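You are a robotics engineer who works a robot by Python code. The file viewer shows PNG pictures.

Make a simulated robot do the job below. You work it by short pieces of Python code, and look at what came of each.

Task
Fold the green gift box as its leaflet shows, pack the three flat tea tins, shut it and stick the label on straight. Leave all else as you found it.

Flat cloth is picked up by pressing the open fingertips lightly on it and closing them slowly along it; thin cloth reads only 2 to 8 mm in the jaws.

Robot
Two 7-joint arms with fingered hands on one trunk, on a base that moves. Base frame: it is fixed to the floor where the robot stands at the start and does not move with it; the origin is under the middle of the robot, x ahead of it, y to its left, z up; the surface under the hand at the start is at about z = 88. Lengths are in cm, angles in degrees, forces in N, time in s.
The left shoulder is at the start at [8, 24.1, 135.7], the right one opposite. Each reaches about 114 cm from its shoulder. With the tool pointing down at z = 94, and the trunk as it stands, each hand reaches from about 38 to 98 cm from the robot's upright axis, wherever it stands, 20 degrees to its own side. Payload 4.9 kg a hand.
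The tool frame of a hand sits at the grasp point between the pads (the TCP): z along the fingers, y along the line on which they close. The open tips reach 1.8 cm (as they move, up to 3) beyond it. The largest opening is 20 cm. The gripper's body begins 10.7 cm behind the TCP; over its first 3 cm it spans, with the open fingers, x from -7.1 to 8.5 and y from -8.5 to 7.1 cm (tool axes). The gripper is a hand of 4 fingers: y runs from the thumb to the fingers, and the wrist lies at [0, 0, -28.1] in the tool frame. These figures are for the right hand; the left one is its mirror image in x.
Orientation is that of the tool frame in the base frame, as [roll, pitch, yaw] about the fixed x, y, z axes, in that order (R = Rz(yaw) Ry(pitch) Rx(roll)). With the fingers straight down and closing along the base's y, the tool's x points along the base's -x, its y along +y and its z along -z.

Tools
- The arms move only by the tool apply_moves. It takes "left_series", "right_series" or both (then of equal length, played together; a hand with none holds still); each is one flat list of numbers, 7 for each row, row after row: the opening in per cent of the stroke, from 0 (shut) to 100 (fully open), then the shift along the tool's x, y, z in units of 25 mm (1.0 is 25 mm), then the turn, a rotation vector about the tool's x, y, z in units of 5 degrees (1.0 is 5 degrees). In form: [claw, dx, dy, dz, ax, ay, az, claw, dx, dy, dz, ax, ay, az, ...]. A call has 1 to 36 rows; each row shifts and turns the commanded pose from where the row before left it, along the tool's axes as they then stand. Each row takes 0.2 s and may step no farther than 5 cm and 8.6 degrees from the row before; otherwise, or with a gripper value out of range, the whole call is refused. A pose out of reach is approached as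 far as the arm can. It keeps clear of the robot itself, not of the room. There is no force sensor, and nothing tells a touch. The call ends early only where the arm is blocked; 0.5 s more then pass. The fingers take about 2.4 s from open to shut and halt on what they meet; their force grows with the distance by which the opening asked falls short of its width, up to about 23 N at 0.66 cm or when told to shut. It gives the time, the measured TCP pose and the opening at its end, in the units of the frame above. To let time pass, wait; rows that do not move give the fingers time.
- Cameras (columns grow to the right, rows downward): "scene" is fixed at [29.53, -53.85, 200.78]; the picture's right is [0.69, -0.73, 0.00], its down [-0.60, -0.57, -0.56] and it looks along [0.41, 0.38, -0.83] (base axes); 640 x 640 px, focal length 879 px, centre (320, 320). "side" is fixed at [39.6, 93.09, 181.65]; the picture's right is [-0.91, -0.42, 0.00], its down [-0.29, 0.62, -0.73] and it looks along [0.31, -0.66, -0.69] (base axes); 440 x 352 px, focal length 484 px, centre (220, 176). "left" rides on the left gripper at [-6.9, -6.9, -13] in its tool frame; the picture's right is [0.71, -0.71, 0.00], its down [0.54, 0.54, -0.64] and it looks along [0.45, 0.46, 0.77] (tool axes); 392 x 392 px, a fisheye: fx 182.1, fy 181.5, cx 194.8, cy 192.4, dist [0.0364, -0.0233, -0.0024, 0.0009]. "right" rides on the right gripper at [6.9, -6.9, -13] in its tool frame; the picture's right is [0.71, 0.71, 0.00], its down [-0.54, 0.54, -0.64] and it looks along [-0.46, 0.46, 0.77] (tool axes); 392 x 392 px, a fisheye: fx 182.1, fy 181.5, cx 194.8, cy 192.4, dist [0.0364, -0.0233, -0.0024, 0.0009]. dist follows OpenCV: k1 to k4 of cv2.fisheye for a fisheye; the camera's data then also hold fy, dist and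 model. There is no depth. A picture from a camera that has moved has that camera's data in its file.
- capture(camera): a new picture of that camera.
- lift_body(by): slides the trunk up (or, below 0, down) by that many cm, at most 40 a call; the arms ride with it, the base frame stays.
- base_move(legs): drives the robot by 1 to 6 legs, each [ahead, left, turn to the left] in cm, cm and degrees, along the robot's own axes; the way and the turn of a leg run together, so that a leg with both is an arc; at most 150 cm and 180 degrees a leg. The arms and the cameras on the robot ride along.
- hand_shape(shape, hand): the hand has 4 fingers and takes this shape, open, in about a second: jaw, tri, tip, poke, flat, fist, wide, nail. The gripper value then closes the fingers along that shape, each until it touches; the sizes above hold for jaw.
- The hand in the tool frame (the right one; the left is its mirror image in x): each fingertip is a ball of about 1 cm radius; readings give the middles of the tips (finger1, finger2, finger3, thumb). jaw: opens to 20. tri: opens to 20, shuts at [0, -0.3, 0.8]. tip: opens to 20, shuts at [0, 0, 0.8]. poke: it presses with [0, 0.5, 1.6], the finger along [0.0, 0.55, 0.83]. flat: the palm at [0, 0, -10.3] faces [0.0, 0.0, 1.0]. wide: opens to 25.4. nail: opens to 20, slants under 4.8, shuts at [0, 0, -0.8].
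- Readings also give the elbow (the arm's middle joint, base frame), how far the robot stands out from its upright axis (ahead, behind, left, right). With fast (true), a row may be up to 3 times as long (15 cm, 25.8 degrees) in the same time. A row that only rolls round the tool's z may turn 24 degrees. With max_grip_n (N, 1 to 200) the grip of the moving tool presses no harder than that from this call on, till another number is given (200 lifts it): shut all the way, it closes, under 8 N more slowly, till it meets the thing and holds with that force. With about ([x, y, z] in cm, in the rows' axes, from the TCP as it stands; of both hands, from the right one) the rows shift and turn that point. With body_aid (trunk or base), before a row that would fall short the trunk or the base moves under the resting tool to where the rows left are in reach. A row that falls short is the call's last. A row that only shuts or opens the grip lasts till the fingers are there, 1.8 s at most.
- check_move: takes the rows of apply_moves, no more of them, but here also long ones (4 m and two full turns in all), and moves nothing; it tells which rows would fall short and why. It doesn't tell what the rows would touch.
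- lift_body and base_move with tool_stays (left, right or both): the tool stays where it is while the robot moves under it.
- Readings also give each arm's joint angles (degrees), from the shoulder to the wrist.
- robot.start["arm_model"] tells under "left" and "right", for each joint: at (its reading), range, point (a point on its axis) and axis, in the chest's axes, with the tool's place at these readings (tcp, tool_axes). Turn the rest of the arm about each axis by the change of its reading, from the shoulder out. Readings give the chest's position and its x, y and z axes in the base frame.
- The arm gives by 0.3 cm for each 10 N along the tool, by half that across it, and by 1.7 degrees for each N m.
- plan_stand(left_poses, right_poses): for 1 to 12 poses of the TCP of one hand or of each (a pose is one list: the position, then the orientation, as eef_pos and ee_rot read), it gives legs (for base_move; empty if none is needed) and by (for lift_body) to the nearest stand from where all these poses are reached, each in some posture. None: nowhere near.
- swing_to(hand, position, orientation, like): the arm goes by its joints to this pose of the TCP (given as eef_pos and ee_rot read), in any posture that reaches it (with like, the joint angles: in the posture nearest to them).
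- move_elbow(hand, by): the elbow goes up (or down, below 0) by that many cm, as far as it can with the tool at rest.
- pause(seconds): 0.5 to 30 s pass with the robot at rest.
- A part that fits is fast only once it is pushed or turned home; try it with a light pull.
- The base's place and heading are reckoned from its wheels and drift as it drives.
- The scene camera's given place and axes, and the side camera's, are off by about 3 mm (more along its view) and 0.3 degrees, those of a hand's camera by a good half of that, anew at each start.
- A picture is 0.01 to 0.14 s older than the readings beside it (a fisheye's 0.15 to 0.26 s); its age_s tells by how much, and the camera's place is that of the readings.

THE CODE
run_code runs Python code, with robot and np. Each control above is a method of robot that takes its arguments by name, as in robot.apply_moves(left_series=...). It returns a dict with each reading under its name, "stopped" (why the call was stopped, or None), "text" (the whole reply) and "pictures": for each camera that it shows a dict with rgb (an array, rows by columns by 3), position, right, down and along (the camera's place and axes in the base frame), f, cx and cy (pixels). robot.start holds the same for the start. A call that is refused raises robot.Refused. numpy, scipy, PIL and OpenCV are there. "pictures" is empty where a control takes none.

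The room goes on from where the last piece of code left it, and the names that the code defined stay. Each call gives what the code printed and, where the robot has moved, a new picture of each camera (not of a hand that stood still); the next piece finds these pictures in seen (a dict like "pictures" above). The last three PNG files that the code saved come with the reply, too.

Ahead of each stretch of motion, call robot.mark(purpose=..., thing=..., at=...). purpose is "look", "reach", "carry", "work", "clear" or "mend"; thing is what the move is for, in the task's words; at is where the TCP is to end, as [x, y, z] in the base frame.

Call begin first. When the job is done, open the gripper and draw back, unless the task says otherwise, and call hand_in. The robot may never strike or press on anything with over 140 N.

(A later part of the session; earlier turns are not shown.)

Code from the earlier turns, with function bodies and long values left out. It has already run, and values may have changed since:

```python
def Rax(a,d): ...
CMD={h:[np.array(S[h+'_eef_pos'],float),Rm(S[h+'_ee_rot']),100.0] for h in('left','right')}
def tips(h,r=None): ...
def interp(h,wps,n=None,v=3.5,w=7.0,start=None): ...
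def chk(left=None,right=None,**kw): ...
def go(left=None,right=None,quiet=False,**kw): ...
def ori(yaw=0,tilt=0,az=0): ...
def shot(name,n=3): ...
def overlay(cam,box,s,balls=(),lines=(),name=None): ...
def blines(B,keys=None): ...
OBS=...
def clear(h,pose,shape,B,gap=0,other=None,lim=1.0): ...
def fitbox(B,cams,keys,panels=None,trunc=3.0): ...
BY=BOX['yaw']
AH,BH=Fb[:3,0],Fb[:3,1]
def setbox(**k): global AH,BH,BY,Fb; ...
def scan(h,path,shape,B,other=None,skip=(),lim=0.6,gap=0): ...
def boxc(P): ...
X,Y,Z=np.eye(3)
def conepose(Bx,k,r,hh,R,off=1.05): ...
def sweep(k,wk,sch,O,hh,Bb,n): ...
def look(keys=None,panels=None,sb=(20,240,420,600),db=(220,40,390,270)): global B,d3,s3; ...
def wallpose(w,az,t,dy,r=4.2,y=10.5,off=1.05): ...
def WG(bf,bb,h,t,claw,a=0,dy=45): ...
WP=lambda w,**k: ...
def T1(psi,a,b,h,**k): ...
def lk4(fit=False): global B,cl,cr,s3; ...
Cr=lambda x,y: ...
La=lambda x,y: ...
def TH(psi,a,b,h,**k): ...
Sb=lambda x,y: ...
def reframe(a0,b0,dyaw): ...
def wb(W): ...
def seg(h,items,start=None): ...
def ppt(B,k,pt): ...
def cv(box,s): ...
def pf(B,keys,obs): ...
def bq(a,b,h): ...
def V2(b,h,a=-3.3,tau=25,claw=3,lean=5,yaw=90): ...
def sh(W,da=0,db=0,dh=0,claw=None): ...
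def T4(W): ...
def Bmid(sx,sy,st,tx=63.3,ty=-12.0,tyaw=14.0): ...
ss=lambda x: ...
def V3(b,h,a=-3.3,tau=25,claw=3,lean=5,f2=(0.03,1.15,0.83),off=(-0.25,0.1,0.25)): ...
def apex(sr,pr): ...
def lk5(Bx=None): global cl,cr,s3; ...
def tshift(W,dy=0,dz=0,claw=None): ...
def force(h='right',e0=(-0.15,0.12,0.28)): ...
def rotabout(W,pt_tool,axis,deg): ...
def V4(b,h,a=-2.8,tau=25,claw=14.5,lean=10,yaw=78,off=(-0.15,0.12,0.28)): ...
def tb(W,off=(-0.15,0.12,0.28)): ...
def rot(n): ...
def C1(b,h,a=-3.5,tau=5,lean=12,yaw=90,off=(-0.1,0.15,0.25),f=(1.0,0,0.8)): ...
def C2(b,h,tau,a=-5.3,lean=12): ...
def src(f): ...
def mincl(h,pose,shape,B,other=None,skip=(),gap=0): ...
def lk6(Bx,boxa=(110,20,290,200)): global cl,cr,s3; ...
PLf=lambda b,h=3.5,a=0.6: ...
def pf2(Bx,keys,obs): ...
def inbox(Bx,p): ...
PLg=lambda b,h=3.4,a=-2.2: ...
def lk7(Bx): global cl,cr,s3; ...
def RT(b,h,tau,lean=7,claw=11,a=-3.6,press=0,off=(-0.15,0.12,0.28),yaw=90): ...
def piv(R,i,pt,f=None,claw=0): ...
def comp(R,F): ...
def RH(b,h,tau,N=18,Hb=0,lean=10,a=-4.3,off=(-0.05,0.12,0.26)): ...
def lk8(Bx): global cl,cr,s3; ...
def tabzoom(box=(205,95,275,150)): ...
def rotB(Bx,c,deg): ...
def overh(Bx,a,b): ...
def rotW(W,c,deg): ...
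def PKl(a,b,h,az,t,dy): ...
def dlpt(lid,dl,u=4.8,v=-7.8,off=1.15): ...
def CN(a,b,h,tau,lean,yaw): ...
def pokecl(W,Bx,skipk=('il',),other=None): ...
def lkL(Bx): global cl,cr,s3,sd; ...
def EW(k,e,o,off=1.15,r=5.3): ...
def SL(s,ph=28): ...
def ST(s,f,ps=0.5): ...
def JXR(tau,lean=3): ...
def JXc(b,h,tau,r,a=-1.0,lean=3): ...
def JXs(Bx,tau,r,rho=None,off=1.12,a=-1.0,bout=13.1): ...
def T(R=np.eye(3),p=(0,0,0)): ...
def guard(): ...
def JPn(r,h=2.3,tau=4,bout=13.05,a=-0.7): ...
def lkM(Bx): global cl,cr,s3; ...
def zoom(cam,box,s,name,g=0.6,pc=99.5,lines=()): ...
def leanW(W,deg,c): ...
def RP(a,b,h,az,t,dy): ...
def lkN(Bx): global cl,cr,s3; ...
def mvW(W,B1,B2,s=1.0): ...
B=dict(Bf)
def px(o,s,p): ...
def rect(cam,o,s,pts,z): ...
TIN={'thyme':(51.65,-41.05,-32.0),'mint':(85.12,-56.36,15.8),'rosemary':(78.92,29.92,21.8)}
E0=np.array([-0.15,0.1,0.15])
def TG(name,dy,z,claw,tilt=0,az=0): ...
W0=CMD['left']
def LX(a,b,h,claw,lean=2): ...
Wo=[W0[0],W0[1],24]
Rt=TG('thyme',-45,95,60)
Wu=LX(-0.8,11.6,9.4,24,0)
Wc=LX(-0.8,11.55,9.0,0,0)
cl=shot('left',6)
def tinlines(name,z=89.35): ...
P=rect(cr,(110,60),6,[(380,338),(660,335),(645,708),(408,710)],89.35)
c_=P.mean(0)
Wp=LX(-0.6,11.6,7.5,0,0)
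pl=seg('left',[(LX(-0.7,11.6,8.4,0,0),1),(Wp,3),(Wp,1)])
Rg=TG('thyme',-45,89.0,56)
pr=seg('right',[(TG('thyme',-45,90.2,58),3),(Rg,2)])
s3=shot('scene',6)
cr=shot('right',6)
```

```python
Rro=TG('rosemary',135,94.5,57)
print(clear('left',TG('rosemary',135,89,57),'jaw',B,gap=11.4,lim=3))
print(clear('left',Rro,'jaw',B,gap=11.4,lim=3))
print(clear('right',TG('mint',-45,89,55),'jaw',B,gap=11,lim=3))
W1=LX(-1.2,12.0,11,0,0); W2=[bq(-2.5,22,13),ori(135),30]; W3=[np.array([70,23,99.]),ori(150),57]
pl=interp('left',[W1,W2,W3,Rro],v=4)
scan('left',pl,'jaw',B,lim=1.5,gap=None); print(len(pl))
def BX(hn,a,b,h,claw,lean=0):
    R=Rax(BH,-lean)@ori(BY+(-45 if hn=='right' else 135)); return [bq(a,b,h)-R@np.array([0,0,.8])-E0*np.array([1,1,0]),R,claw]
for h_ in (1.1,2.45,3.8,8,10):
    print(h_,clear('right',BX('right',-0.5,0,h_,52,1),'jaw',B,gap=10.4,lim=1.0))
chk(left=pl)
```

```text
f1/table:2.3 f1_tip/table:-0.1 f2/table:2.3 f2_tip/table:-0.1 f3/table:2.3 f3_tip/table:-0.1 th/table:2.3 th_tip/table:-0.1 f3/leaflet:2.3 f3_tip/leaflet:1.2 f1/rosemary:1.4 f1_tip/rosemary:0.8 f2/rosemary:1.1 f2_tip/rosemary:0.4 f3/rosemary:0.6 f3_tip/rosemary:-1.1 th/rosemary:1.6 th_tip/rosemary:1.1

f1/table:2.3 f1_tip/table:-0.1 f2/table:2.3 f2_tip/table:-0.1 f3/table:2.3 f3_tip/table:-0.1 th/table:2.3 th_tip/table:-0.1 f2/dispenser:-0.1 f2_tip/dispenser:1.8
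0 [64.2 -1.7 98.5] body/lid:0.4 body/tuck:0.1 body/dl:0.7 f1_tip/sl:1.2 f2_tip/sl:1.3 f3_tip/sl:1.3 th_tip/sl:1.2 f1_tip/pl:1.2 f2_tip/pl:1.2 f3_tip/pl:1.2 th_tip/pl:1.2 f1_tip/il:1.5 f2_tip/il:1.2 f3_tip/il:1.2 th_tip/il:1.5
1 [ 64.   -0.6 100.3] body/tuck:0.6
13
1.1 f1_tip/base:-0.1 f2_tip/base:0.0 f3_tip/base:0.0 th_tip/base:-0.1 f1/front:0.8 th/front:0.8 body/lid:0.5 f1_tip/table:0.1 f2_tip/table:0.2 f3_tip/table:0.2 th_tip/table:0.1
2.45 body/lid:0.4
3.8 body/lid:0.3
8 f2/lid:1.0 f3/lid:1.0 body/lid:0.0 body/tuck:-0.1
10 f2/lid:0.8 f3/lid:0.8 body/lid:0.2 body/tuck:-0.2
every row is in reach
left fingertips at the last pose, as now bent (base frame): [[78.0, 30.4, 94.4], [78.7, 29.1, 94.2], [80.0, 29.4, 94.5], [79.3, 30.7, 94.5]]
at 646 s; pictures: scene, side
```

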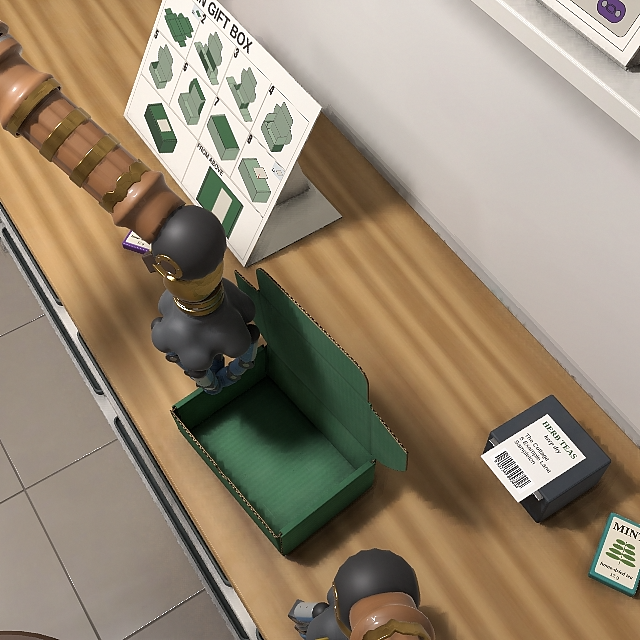

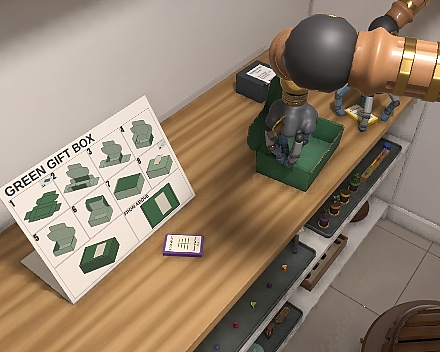

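```python
R_=CMD['right'][1]; Rg=[CMD['right'][0]+R_@np.array([.707,.707,0])*0.22-0.17*Z,R_,56]
Rc=[Rg[0],R_,30]
pr=seg('right',[(Rg,2),(Rc,len(pl)-2)])
robot.mark(purpose='reach',thing='thyme tin (right hand), rosemary tin (left hand)',at=Rg[0].round(1).tolist())
r=go(left=pl,right=pr,max_grip_n=10)
s3=shot('scene',6); cr=shot('right',6); cl=shot('left',6)
zoom(s3,(150,340,400,570),4,'a.png',pc=85)
zoom(cl,(90,60,300,270),5,'b.png',g=1,lines=tinlines('rosemary'))
zoom(cr,(110,60,280,230),6,'c.png',g=1,lines=tinlines('thyme'))
```

```text
t 649.6 stopped None
left jaw p [78.81 29.86 95.37] err [-0.26  0.04  0.07] rerr [-0.16  0.39  0.2 ] gap 11.31 q [34.9, 91.6, -123.6, 73.4, 102.6, -58.5, -78.7] elb [46.78, 46.87, 144.31]
   tips tool [[-6.53, 0.01, 0.83], [0.11, 6.56, 0.83], [6.59, 0.04, 0.87], [-0.02, -6.61, 0.75]]
   tips base [[72.79, 32.4, 94.57], [76.34, 23.78, 94.57], [84.85, 27.25, 94.47], [81.37, 35.95, 94.59]]
right jaw p [ 51.83 -40.51  89.87] err [-0.17  0.15  0.24] rerr [ 0.27  0.16 -0.2 ] gap 8.47 q [66.4, 91.5, -130.4, 114.0, 72.4, -52.7, 40.2] elb [28.81, -64.11, 144.34]
   tips tool [[4.93, 0.2, 0.72], [0.24, 4.89, 0.71], [-5.15, -0.31, 0.68], [0.02, -5.0, 0.7]]
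   tips base [[50.93, -35.65, 89.18], [56.54, -39.19, 89.15], [52.67, -45.6, 89.16], [46.95, -41.59, 89.18]]
at 650 s; pictures: scene, right, left, side, a.png, b.png, c.png
```

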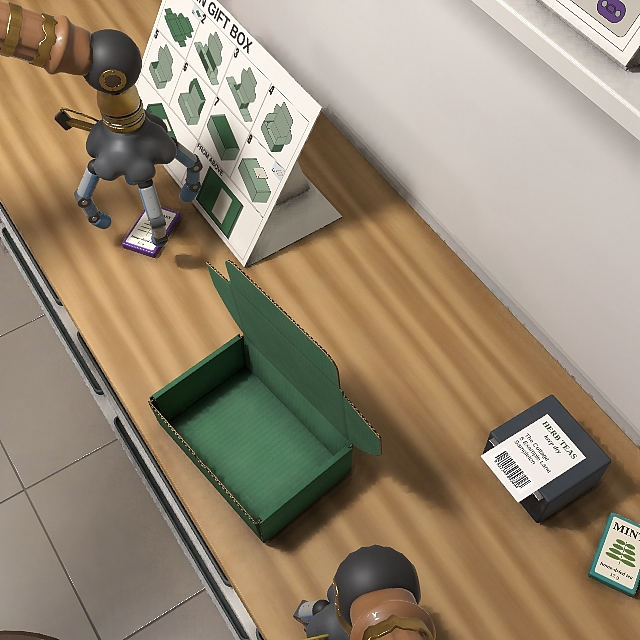

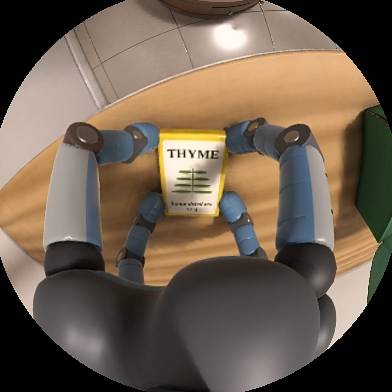

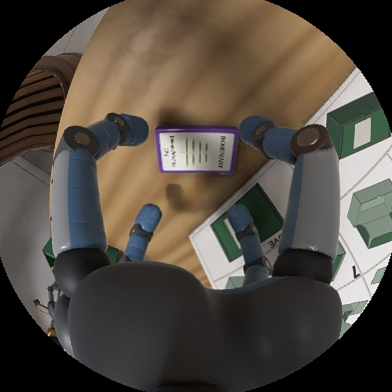

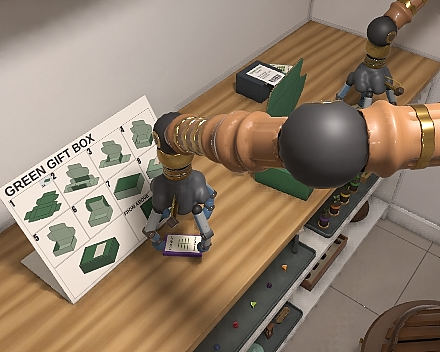

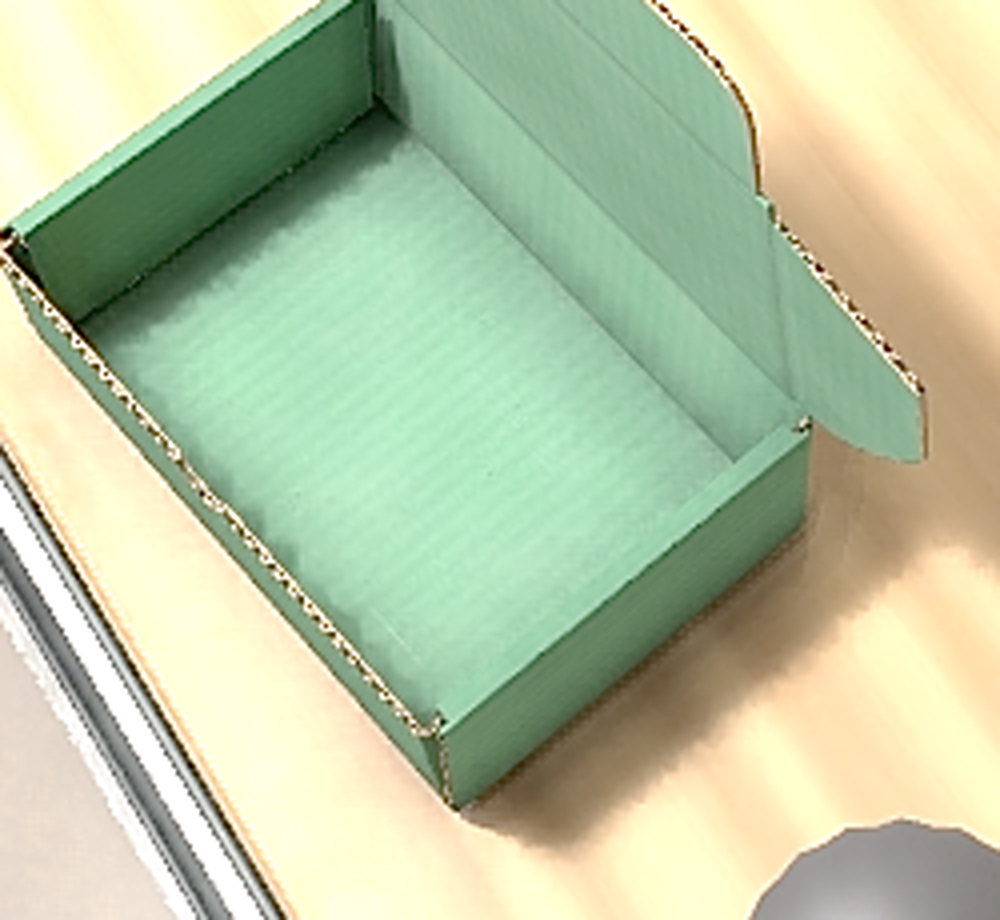

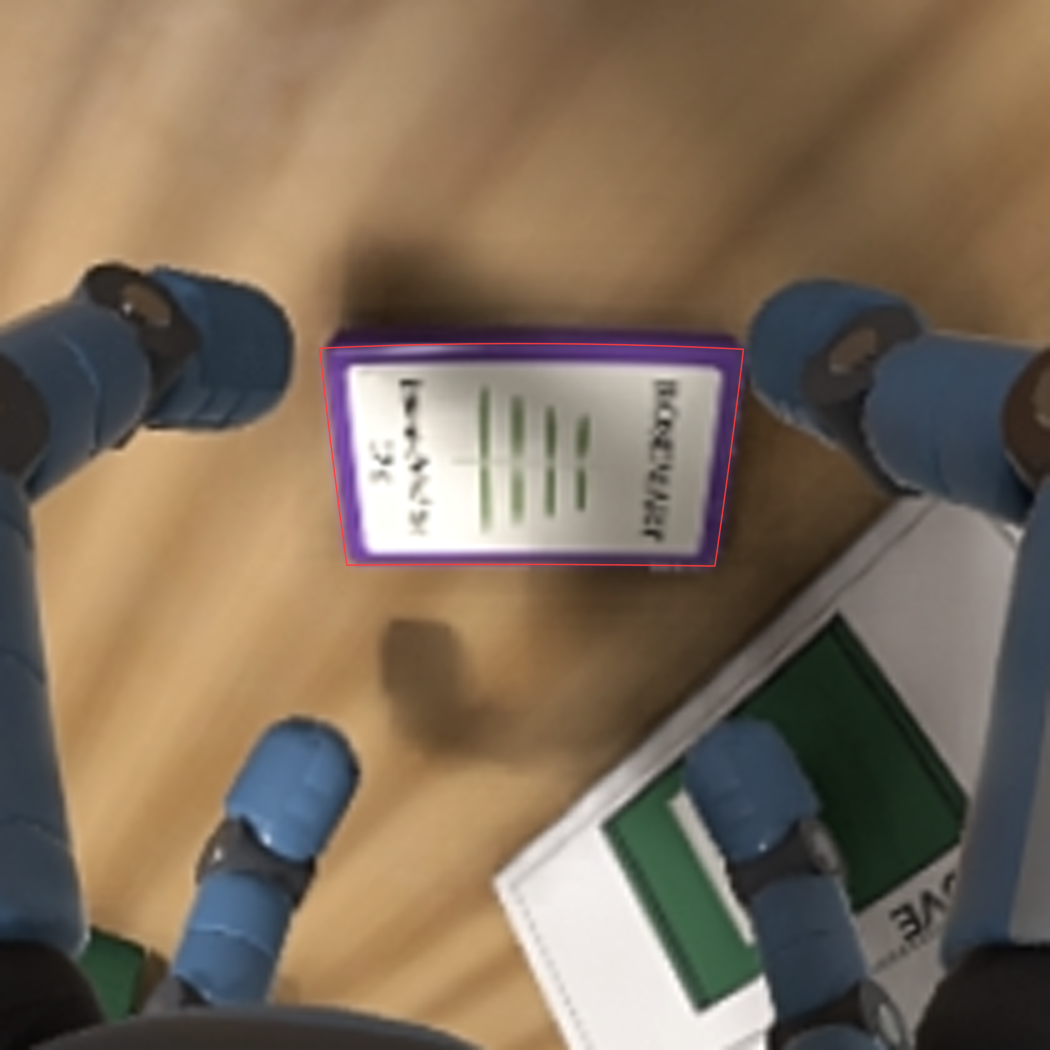

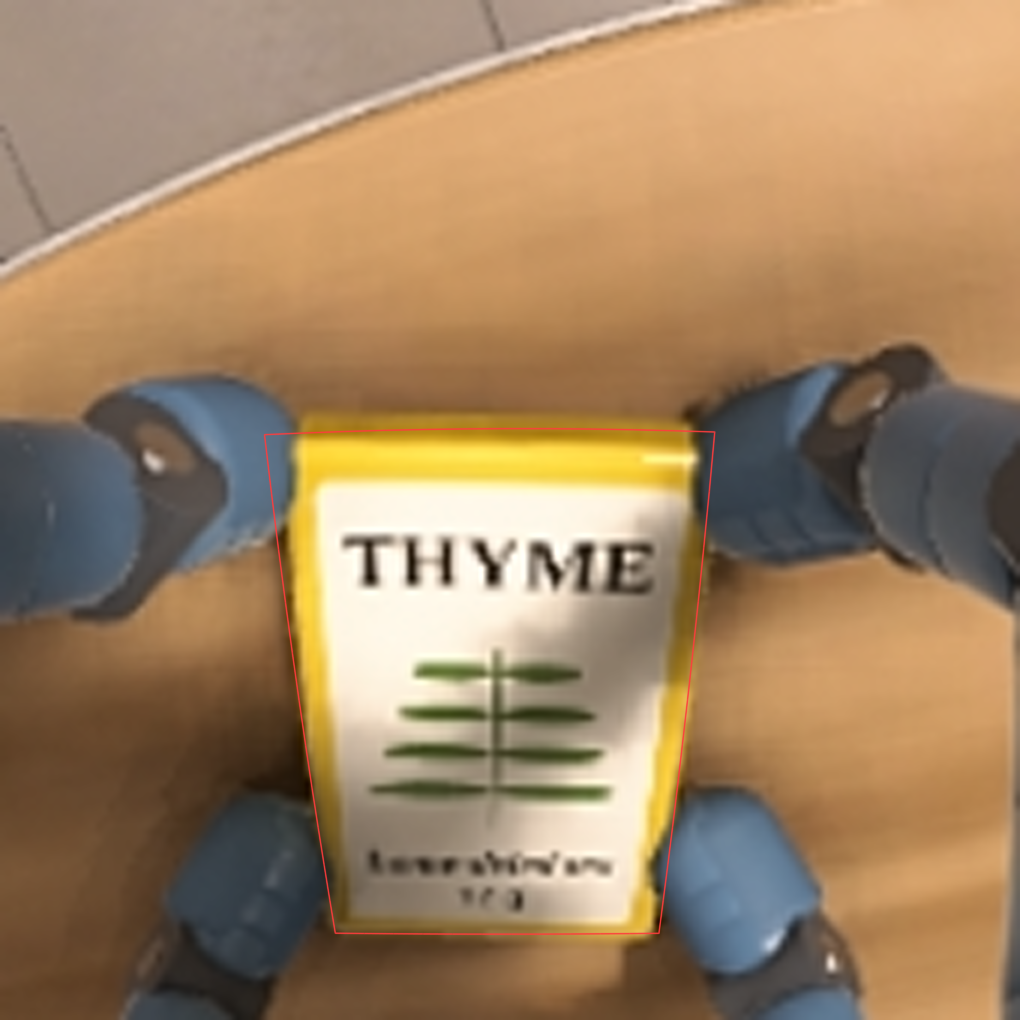

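```python
o=(150,340)
obs=[(s3,'front',(7.35,11.55),'L',px(o,4,(3,252))),(s3,'front',(7.35,11.55),'R',px(o,4,(432,735))),(s3,'base',(-7.74,-11.9),None,px(o,4,(455,810))),(s3,'base',(7.74,-11.9),None,px(o,4,(806,525))),
(s3,'back',(7.33,11.55),'R',px(o,4,(808,420))),(s3,'lid',(0,10.8),'R',px(o,4,(792,400))),(s3,'lid',(15.07,10.8),'R',px(o,4,(772,210))),(s3,'dr',(6.4,12.05),None,px(o,4,(925,390))),(s3,'dl',(6.4,-12.05),None,(206,262))]
Bf=pf2(B,['x','y','yaw','lid','dl','dr','front','back'],obs)
Bf=fitbox(Bf,[s3],['x','y','yaw','lid','dl','dr','tuck'],panels=['front','lid','tuck','dl','dr','pl','pr','sr'],trunc=1.5); print(Bf)
overlay(s3,(130,250,410,560),4,lines=blines(Bf),name='a.png')
print([overh(Bf,a,b) for a,b in((-7.7,11.9),(-7.7,-11.9))])
sd=shot('side',6); overlay(sd,(230,40,340,210),6,lines=blines(Bf),name='b.png')
```

```text
{'x': 63.11, 'y': -10.1, 'yaw': -4.86, 'lid': 8.06, 'dl': -7.1, 'dr': -1.14, 'front': 86.01, 'back': 87.75} [[-1.7, -1.1], [-0.1, -0.5], [1.5, 0.9], [-0.6, -0.3], [0.2, -0.1], [0.3, 1.2], [-0.2, -0.2], [0.6, 0.6], [-0.2, -0.4]]
{'x': 63.16, 'y': -10.01, 'yaw': -5.28, 'back': 87.75, 'lid': 8.36, 'dr': 0.68, 'front': 86.01, 'efr': 90, 'ebr': 90, 'sr': 90, 'pr': 90, 'ir': 90, 'dl': -7.09, 'efl': 90, 'ebl': 90, 'sl': 90, 'ra': 0, 'rb': 0, 'dz': 0, 'pl': 90, 'il': 90, 'tuck': 0.07}
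[np.float64(-2.9), np.float64(-6.0)]
at 650 s; pictures: a.png, b.png
```

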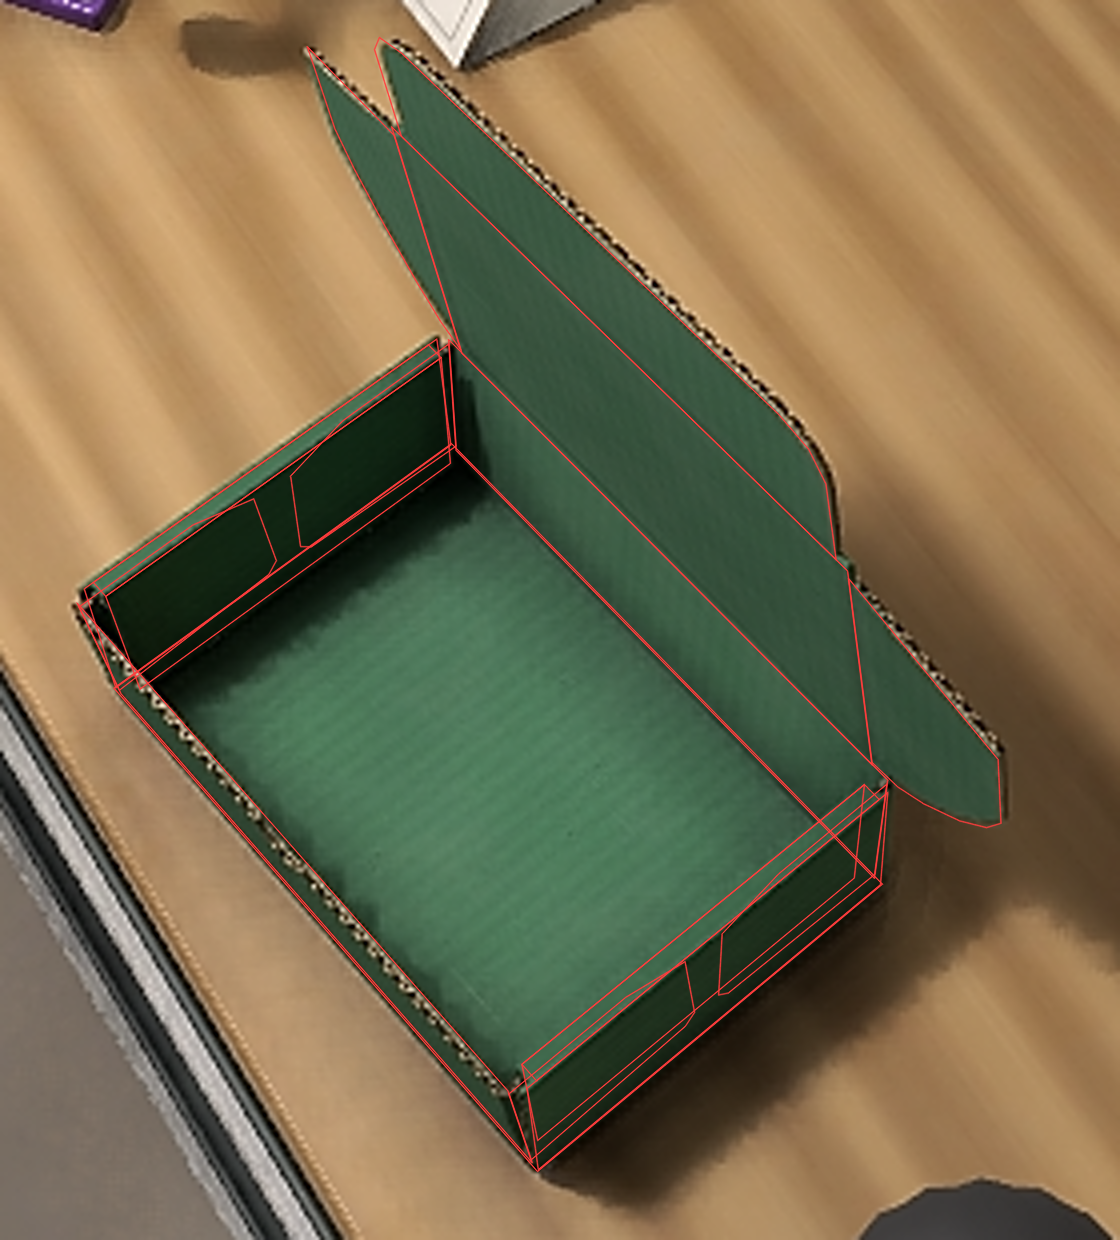

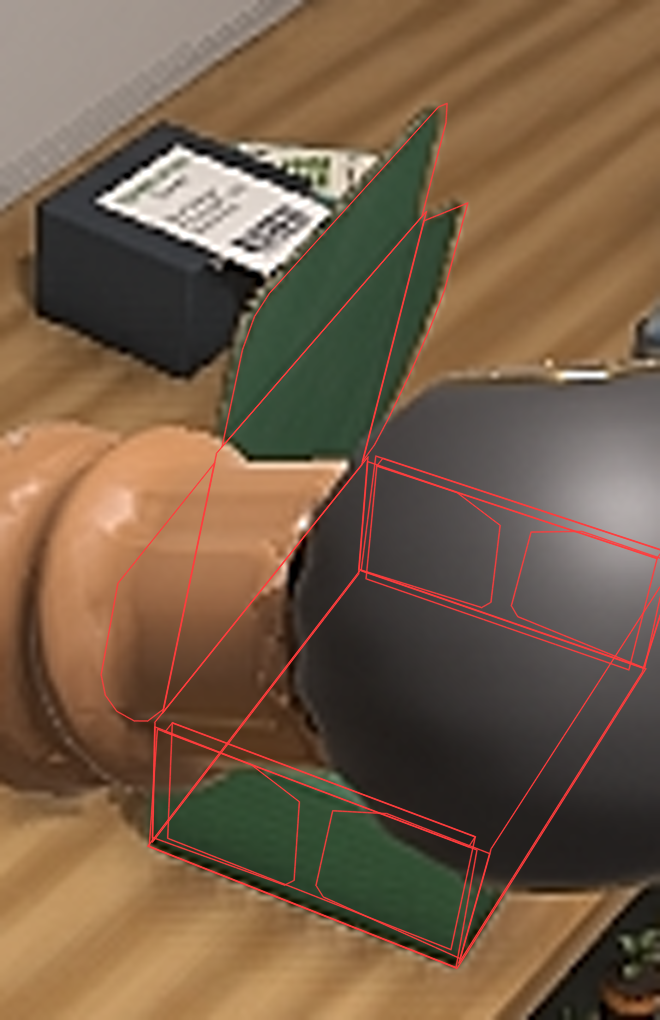

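```python
B=dict(Bf); B.update(x=63.1,y=-10.03,yaw=-5.15); setbox(x=B['x'],y=B['y'],yaw=B['yaw'])
OBS.pop('thyme',None); OBS.pop('rosemary',None)
TIN['rosemary']=(79.05,29.98,21.8)
W0=CMD['right']; g=30
wps=[[W0[0]+np.array([0.2,0.5,4]),W0[1],g],[bq(-5.5,-24,11.5),ori(-68),g],BX('right',-2.0,-10,11.8,g,1),BX('right',-0.9,-0.8,9.5,g,1),BX('right',-0.5,0,5,g,0),BX('right',-0.5,0,0.95,g,0)]
pr=interp('right',wps,v=3.2)
scan('right',pr,'jaw',B,lim=0.9,gap=8.3,skip=('table',))
Lg1=TG('rosemary',135,89.0,54)
pl=interp('left',[Lg1],n=7)
pl+=seg('left',[([Lg1[0],Lg1[1],54],1),([Lg1[0],Lg1[1],30],1)],start=Lg1)
scan('left',pl[:7],'jaw',B,lim=1.5,gap=None,skip=('table',))
print(len(pr)); chk(left=pl,right=pr)
```

```text
9 [ 59.7 -22.  100.7] body/tuck:0.8
10 [ 60.5 -19.4 100.7] body/tuck:0.3
11 [ 61.1 -16.3 100.4] body/tuck:-0.0
12 [ 61.7 -13.3  99.7] body/lid:0.8 body/tuck:-0.2
13 [ 62.1 -11.2  98.8] body/lid:0.1 body/tuck:-0.4
14 [ 62.5 -10.4  97. ] body/lid:-0.4 body/tuck:-0.6
15 [ 62.8 -10.1  93.9] body/lid:-0.6 body/tuck:0.1
16 [ 62.8 -10.1  91.2] body/lid:-0.3
17 [ 62.8 -10.1  89.8] f1_tip/base:-0.2 f2_tip/base:-0.2 f3_tip/base:-0.2 th_tip/base:-0.2 body/lid:-0.2 wrist/tuck:0.6
6 [79.2 29.9 89.8] f3_tip/leaflet:1.4
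18
every row is in reach
left fingertips at the last pose, as now bent (base frame): [[73.0, 32.5, 89.1], [76.5, 23.8, 89.1], [85.2, 27.3, 89.1], [81.7, 36.0, 89.1]]
right fingertips at the last pose, as now bent (base frame): [[59.6, -5.9, 89.3], [66.3, -6.6, 89.3], [65.8, -13.9, 89.3], [58.8, -13.1, 89.3]]
at 650 s; pictures: scene, side
```

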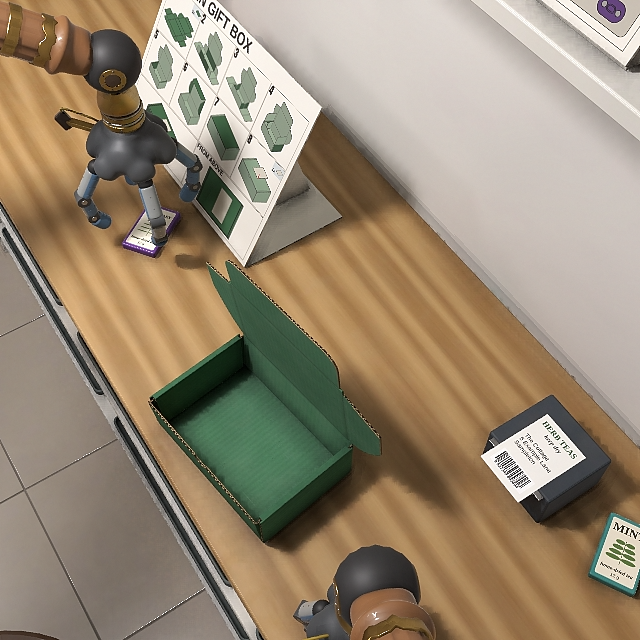

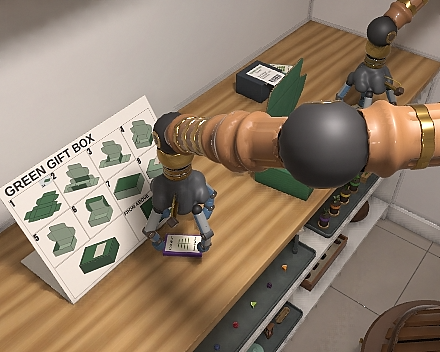

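```python
wps=[[W0[0]+np.array([0.2,0.5,4]),W0[1],g],[bq(-5.5,-24,11.5),ori(-68),g],BX('right',-2.2,-10,11.8,g,2),BX('right',-1.0,-0.8,9.5,g,2),BX('right',-0.6,0,4.5,g,1),BX('right',-0.6,0,0.97,g,0)]
pr=interp('right',wps,v=3.0)
robot.mark(purpose='carry',thing='thyme tin',at=pr[-1][0].round(1).tolist())
r=go(left=pl,right=pr,max_grip_n=10)
s3=shot('scene',6); cr=shot('right',6); cl=shot('left',6)
zoom(cl,(90,60,300,270),5,'b.png',g=1,lines=tinlines('rosemary'))
zoom(cr,(40,20,350,300),4,'c.png',g=0.7,lines=blines(B,('base','front')))
```

```text
t 654.5 stopped None
left jaw p [79.13 29.8  90.03] err [-0.07 -0.08  0.23] rerr [ 0.04  0.09 -0.  ] gap 8.51 q [33.0, 86.5, -124.9, 68.3, 100.5, -56.3, -79.9] elb [47.12, 45.81, 140.67]
   tips tool [[-4.97, -0.2, 0.72], [0.29, 5.01, 0.75], [5.16, 0.2, 0.68], [0.03, -5.18, 0.7]]
   tips base [[74.64, 31.94, 89.32], [77.42, 25.08, 89.28], [83.79, 27.58, 89.34], [81.2, 34.55, 89.33]]
right jaw p [62.46 -9.69 90.16] err [-0.19  0.39  0.29] rerr [ 0.14 -0.01 -0.15] gap 8.48 q [29.2, 85.6, -121.7, 99.3, 78.9, -59.5, 34.8] elb [48.42, -42.57, 140.07]
   tips tool [[4.93, 0.2, 0.72], [0.24, 4.89, 0.71], [-5.1, 0.09, 0.72], [0.02, -5.0, 0.7]]
   tips base [[59.46, -5.77, 89.45], [66.07, -6.38, 89.46], [65.79, -13.55, 89.43], [58.6, -12.87, 89.45]]
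at 655 s; pictures: scene, right, left, side, b.png, c.png
```

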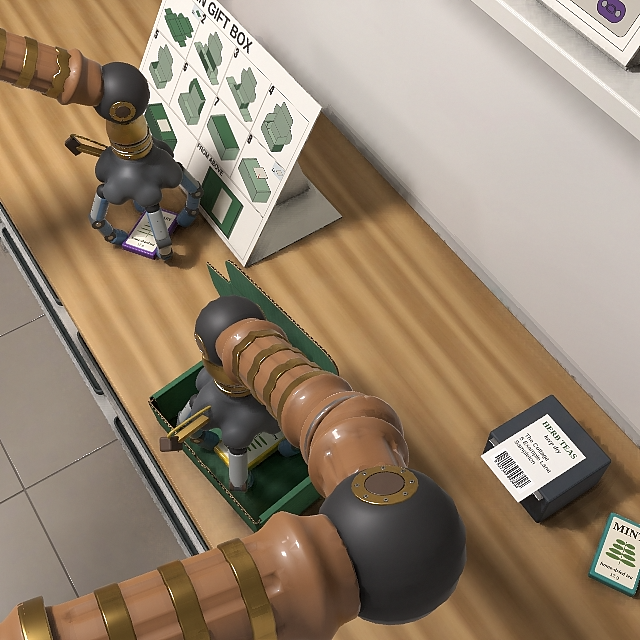

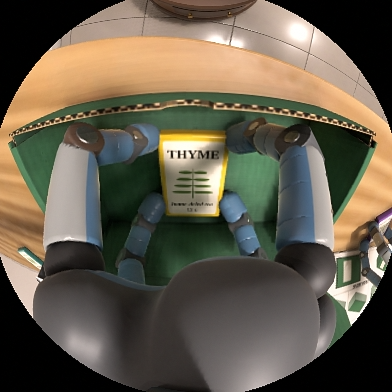

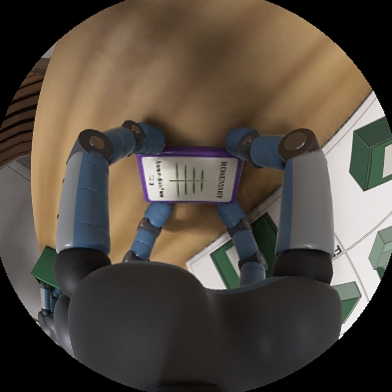

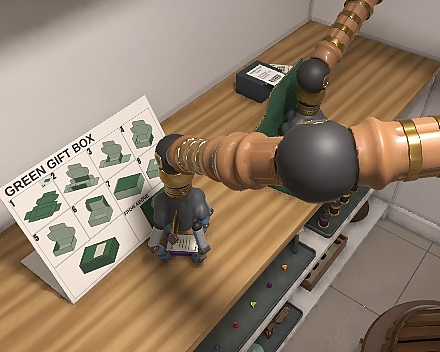

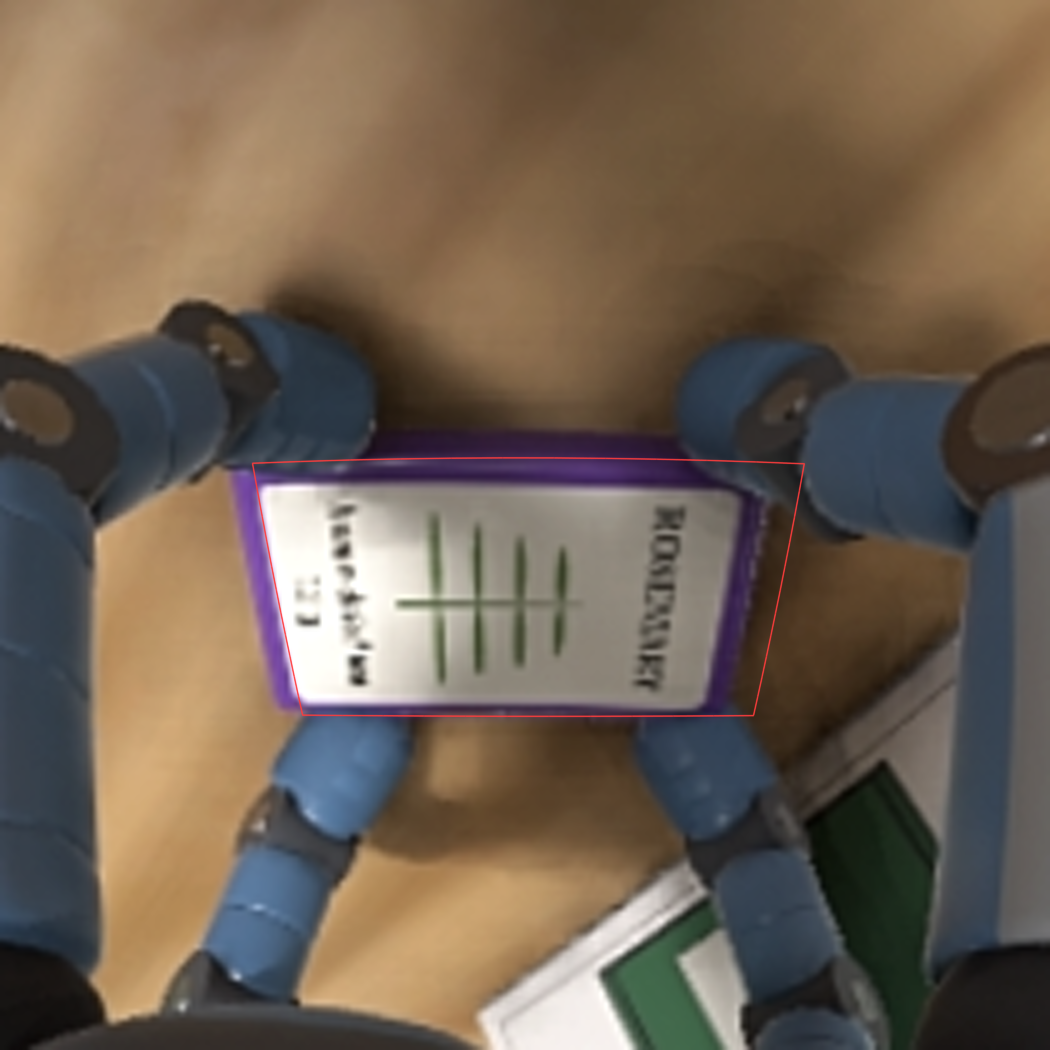

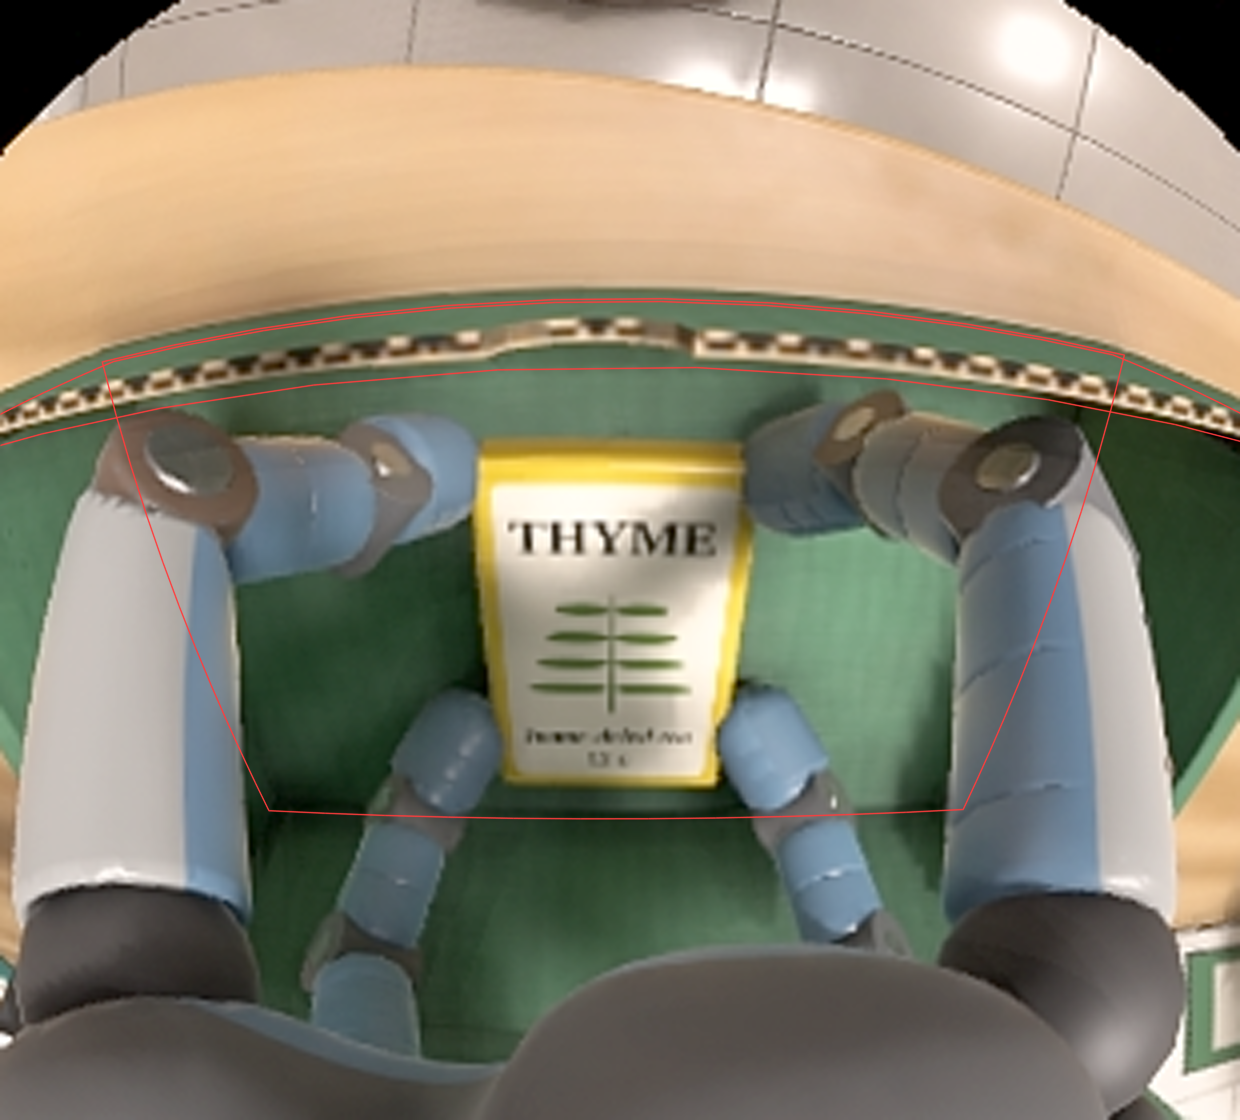

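```python
W0=CMD['right']; Wo=[W0[0]-0.05*Z+0.15*AH,W0[1],48]
pr=seg('right',[(Wo,3)])+interp('right',[BX('right',-0.6,0,5,48,1),BX('right',-1.0,-0.5,10,48,2),BX('right',-2.0,-4,12,48,2)],start=Wo,v=3.0)
L0=CMD['left']
pl=interp('left',[[L0[0]+np.array([-0.3,0,2.5]),L0[1],30],[L0[0]+np.array([-5,-2,9]),ori(150),30]],n=len(pr))
scan('right',pr,'jaw',B,lim=0.5,gap=None,skip=('table','body'))
robot.mark(purpose='clear',thing='thyme tin (right hand); lift the rosemary tin (left hand)',at=pr[-1][0].round(1).tolist())
r=go(left=pl,right=pr,max_grip_n=10)
s3=shot('scene',6); cr=shot('right',6); cl=shot('left',6)
zoom(cl,(90,60,300,270),4,'b.png',g=1)
zoom(cr,(40,20,350,300),4,'c.png',g=0.7,lines=blines(B,('base','front','pl','pr')))
zoom(s3,(470,380,640,610),5,'a.png',g=0.7)
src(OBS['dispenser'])
```

```text
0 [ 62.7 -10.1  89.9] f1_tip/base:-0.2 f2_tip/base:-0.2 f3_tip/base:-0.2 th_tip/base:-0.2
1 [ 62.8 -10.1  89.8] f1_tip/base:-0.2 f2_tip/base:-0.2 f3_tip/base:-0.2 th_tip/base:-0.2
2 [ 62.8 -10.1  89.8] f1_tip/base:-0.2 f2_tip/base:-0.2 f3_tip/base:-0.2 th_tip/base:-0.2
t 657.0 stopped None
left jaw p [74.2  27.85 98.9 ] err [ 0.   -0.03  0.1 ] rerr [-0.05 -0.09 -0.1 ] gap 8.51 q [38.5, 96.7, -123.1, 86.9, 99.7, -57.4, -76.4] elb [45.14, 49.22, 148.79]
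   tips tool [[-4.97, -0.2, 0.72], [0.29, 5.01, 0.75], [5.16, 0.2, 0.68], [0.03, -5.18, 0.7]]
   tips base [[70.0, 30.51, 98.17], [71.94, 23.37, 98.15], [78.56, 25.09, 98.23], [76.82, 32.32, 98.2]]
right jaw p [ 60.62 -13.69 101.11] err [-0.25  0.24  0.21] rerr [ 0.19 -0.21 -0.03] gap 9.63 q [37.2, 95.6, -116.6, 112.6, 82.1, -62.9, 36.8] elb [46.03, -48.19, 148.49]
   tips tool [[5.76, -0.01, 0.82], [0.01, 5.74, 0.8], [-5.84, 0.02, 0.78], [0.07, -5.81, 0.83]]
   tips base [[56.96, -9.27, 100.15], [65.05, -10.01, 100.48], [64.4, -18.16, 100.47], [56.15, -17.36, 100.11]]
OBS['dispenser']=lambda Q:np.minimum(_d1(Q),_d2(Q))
at 657 s; pictures: scene, right, left, side, b.png, c.png, a.png
```

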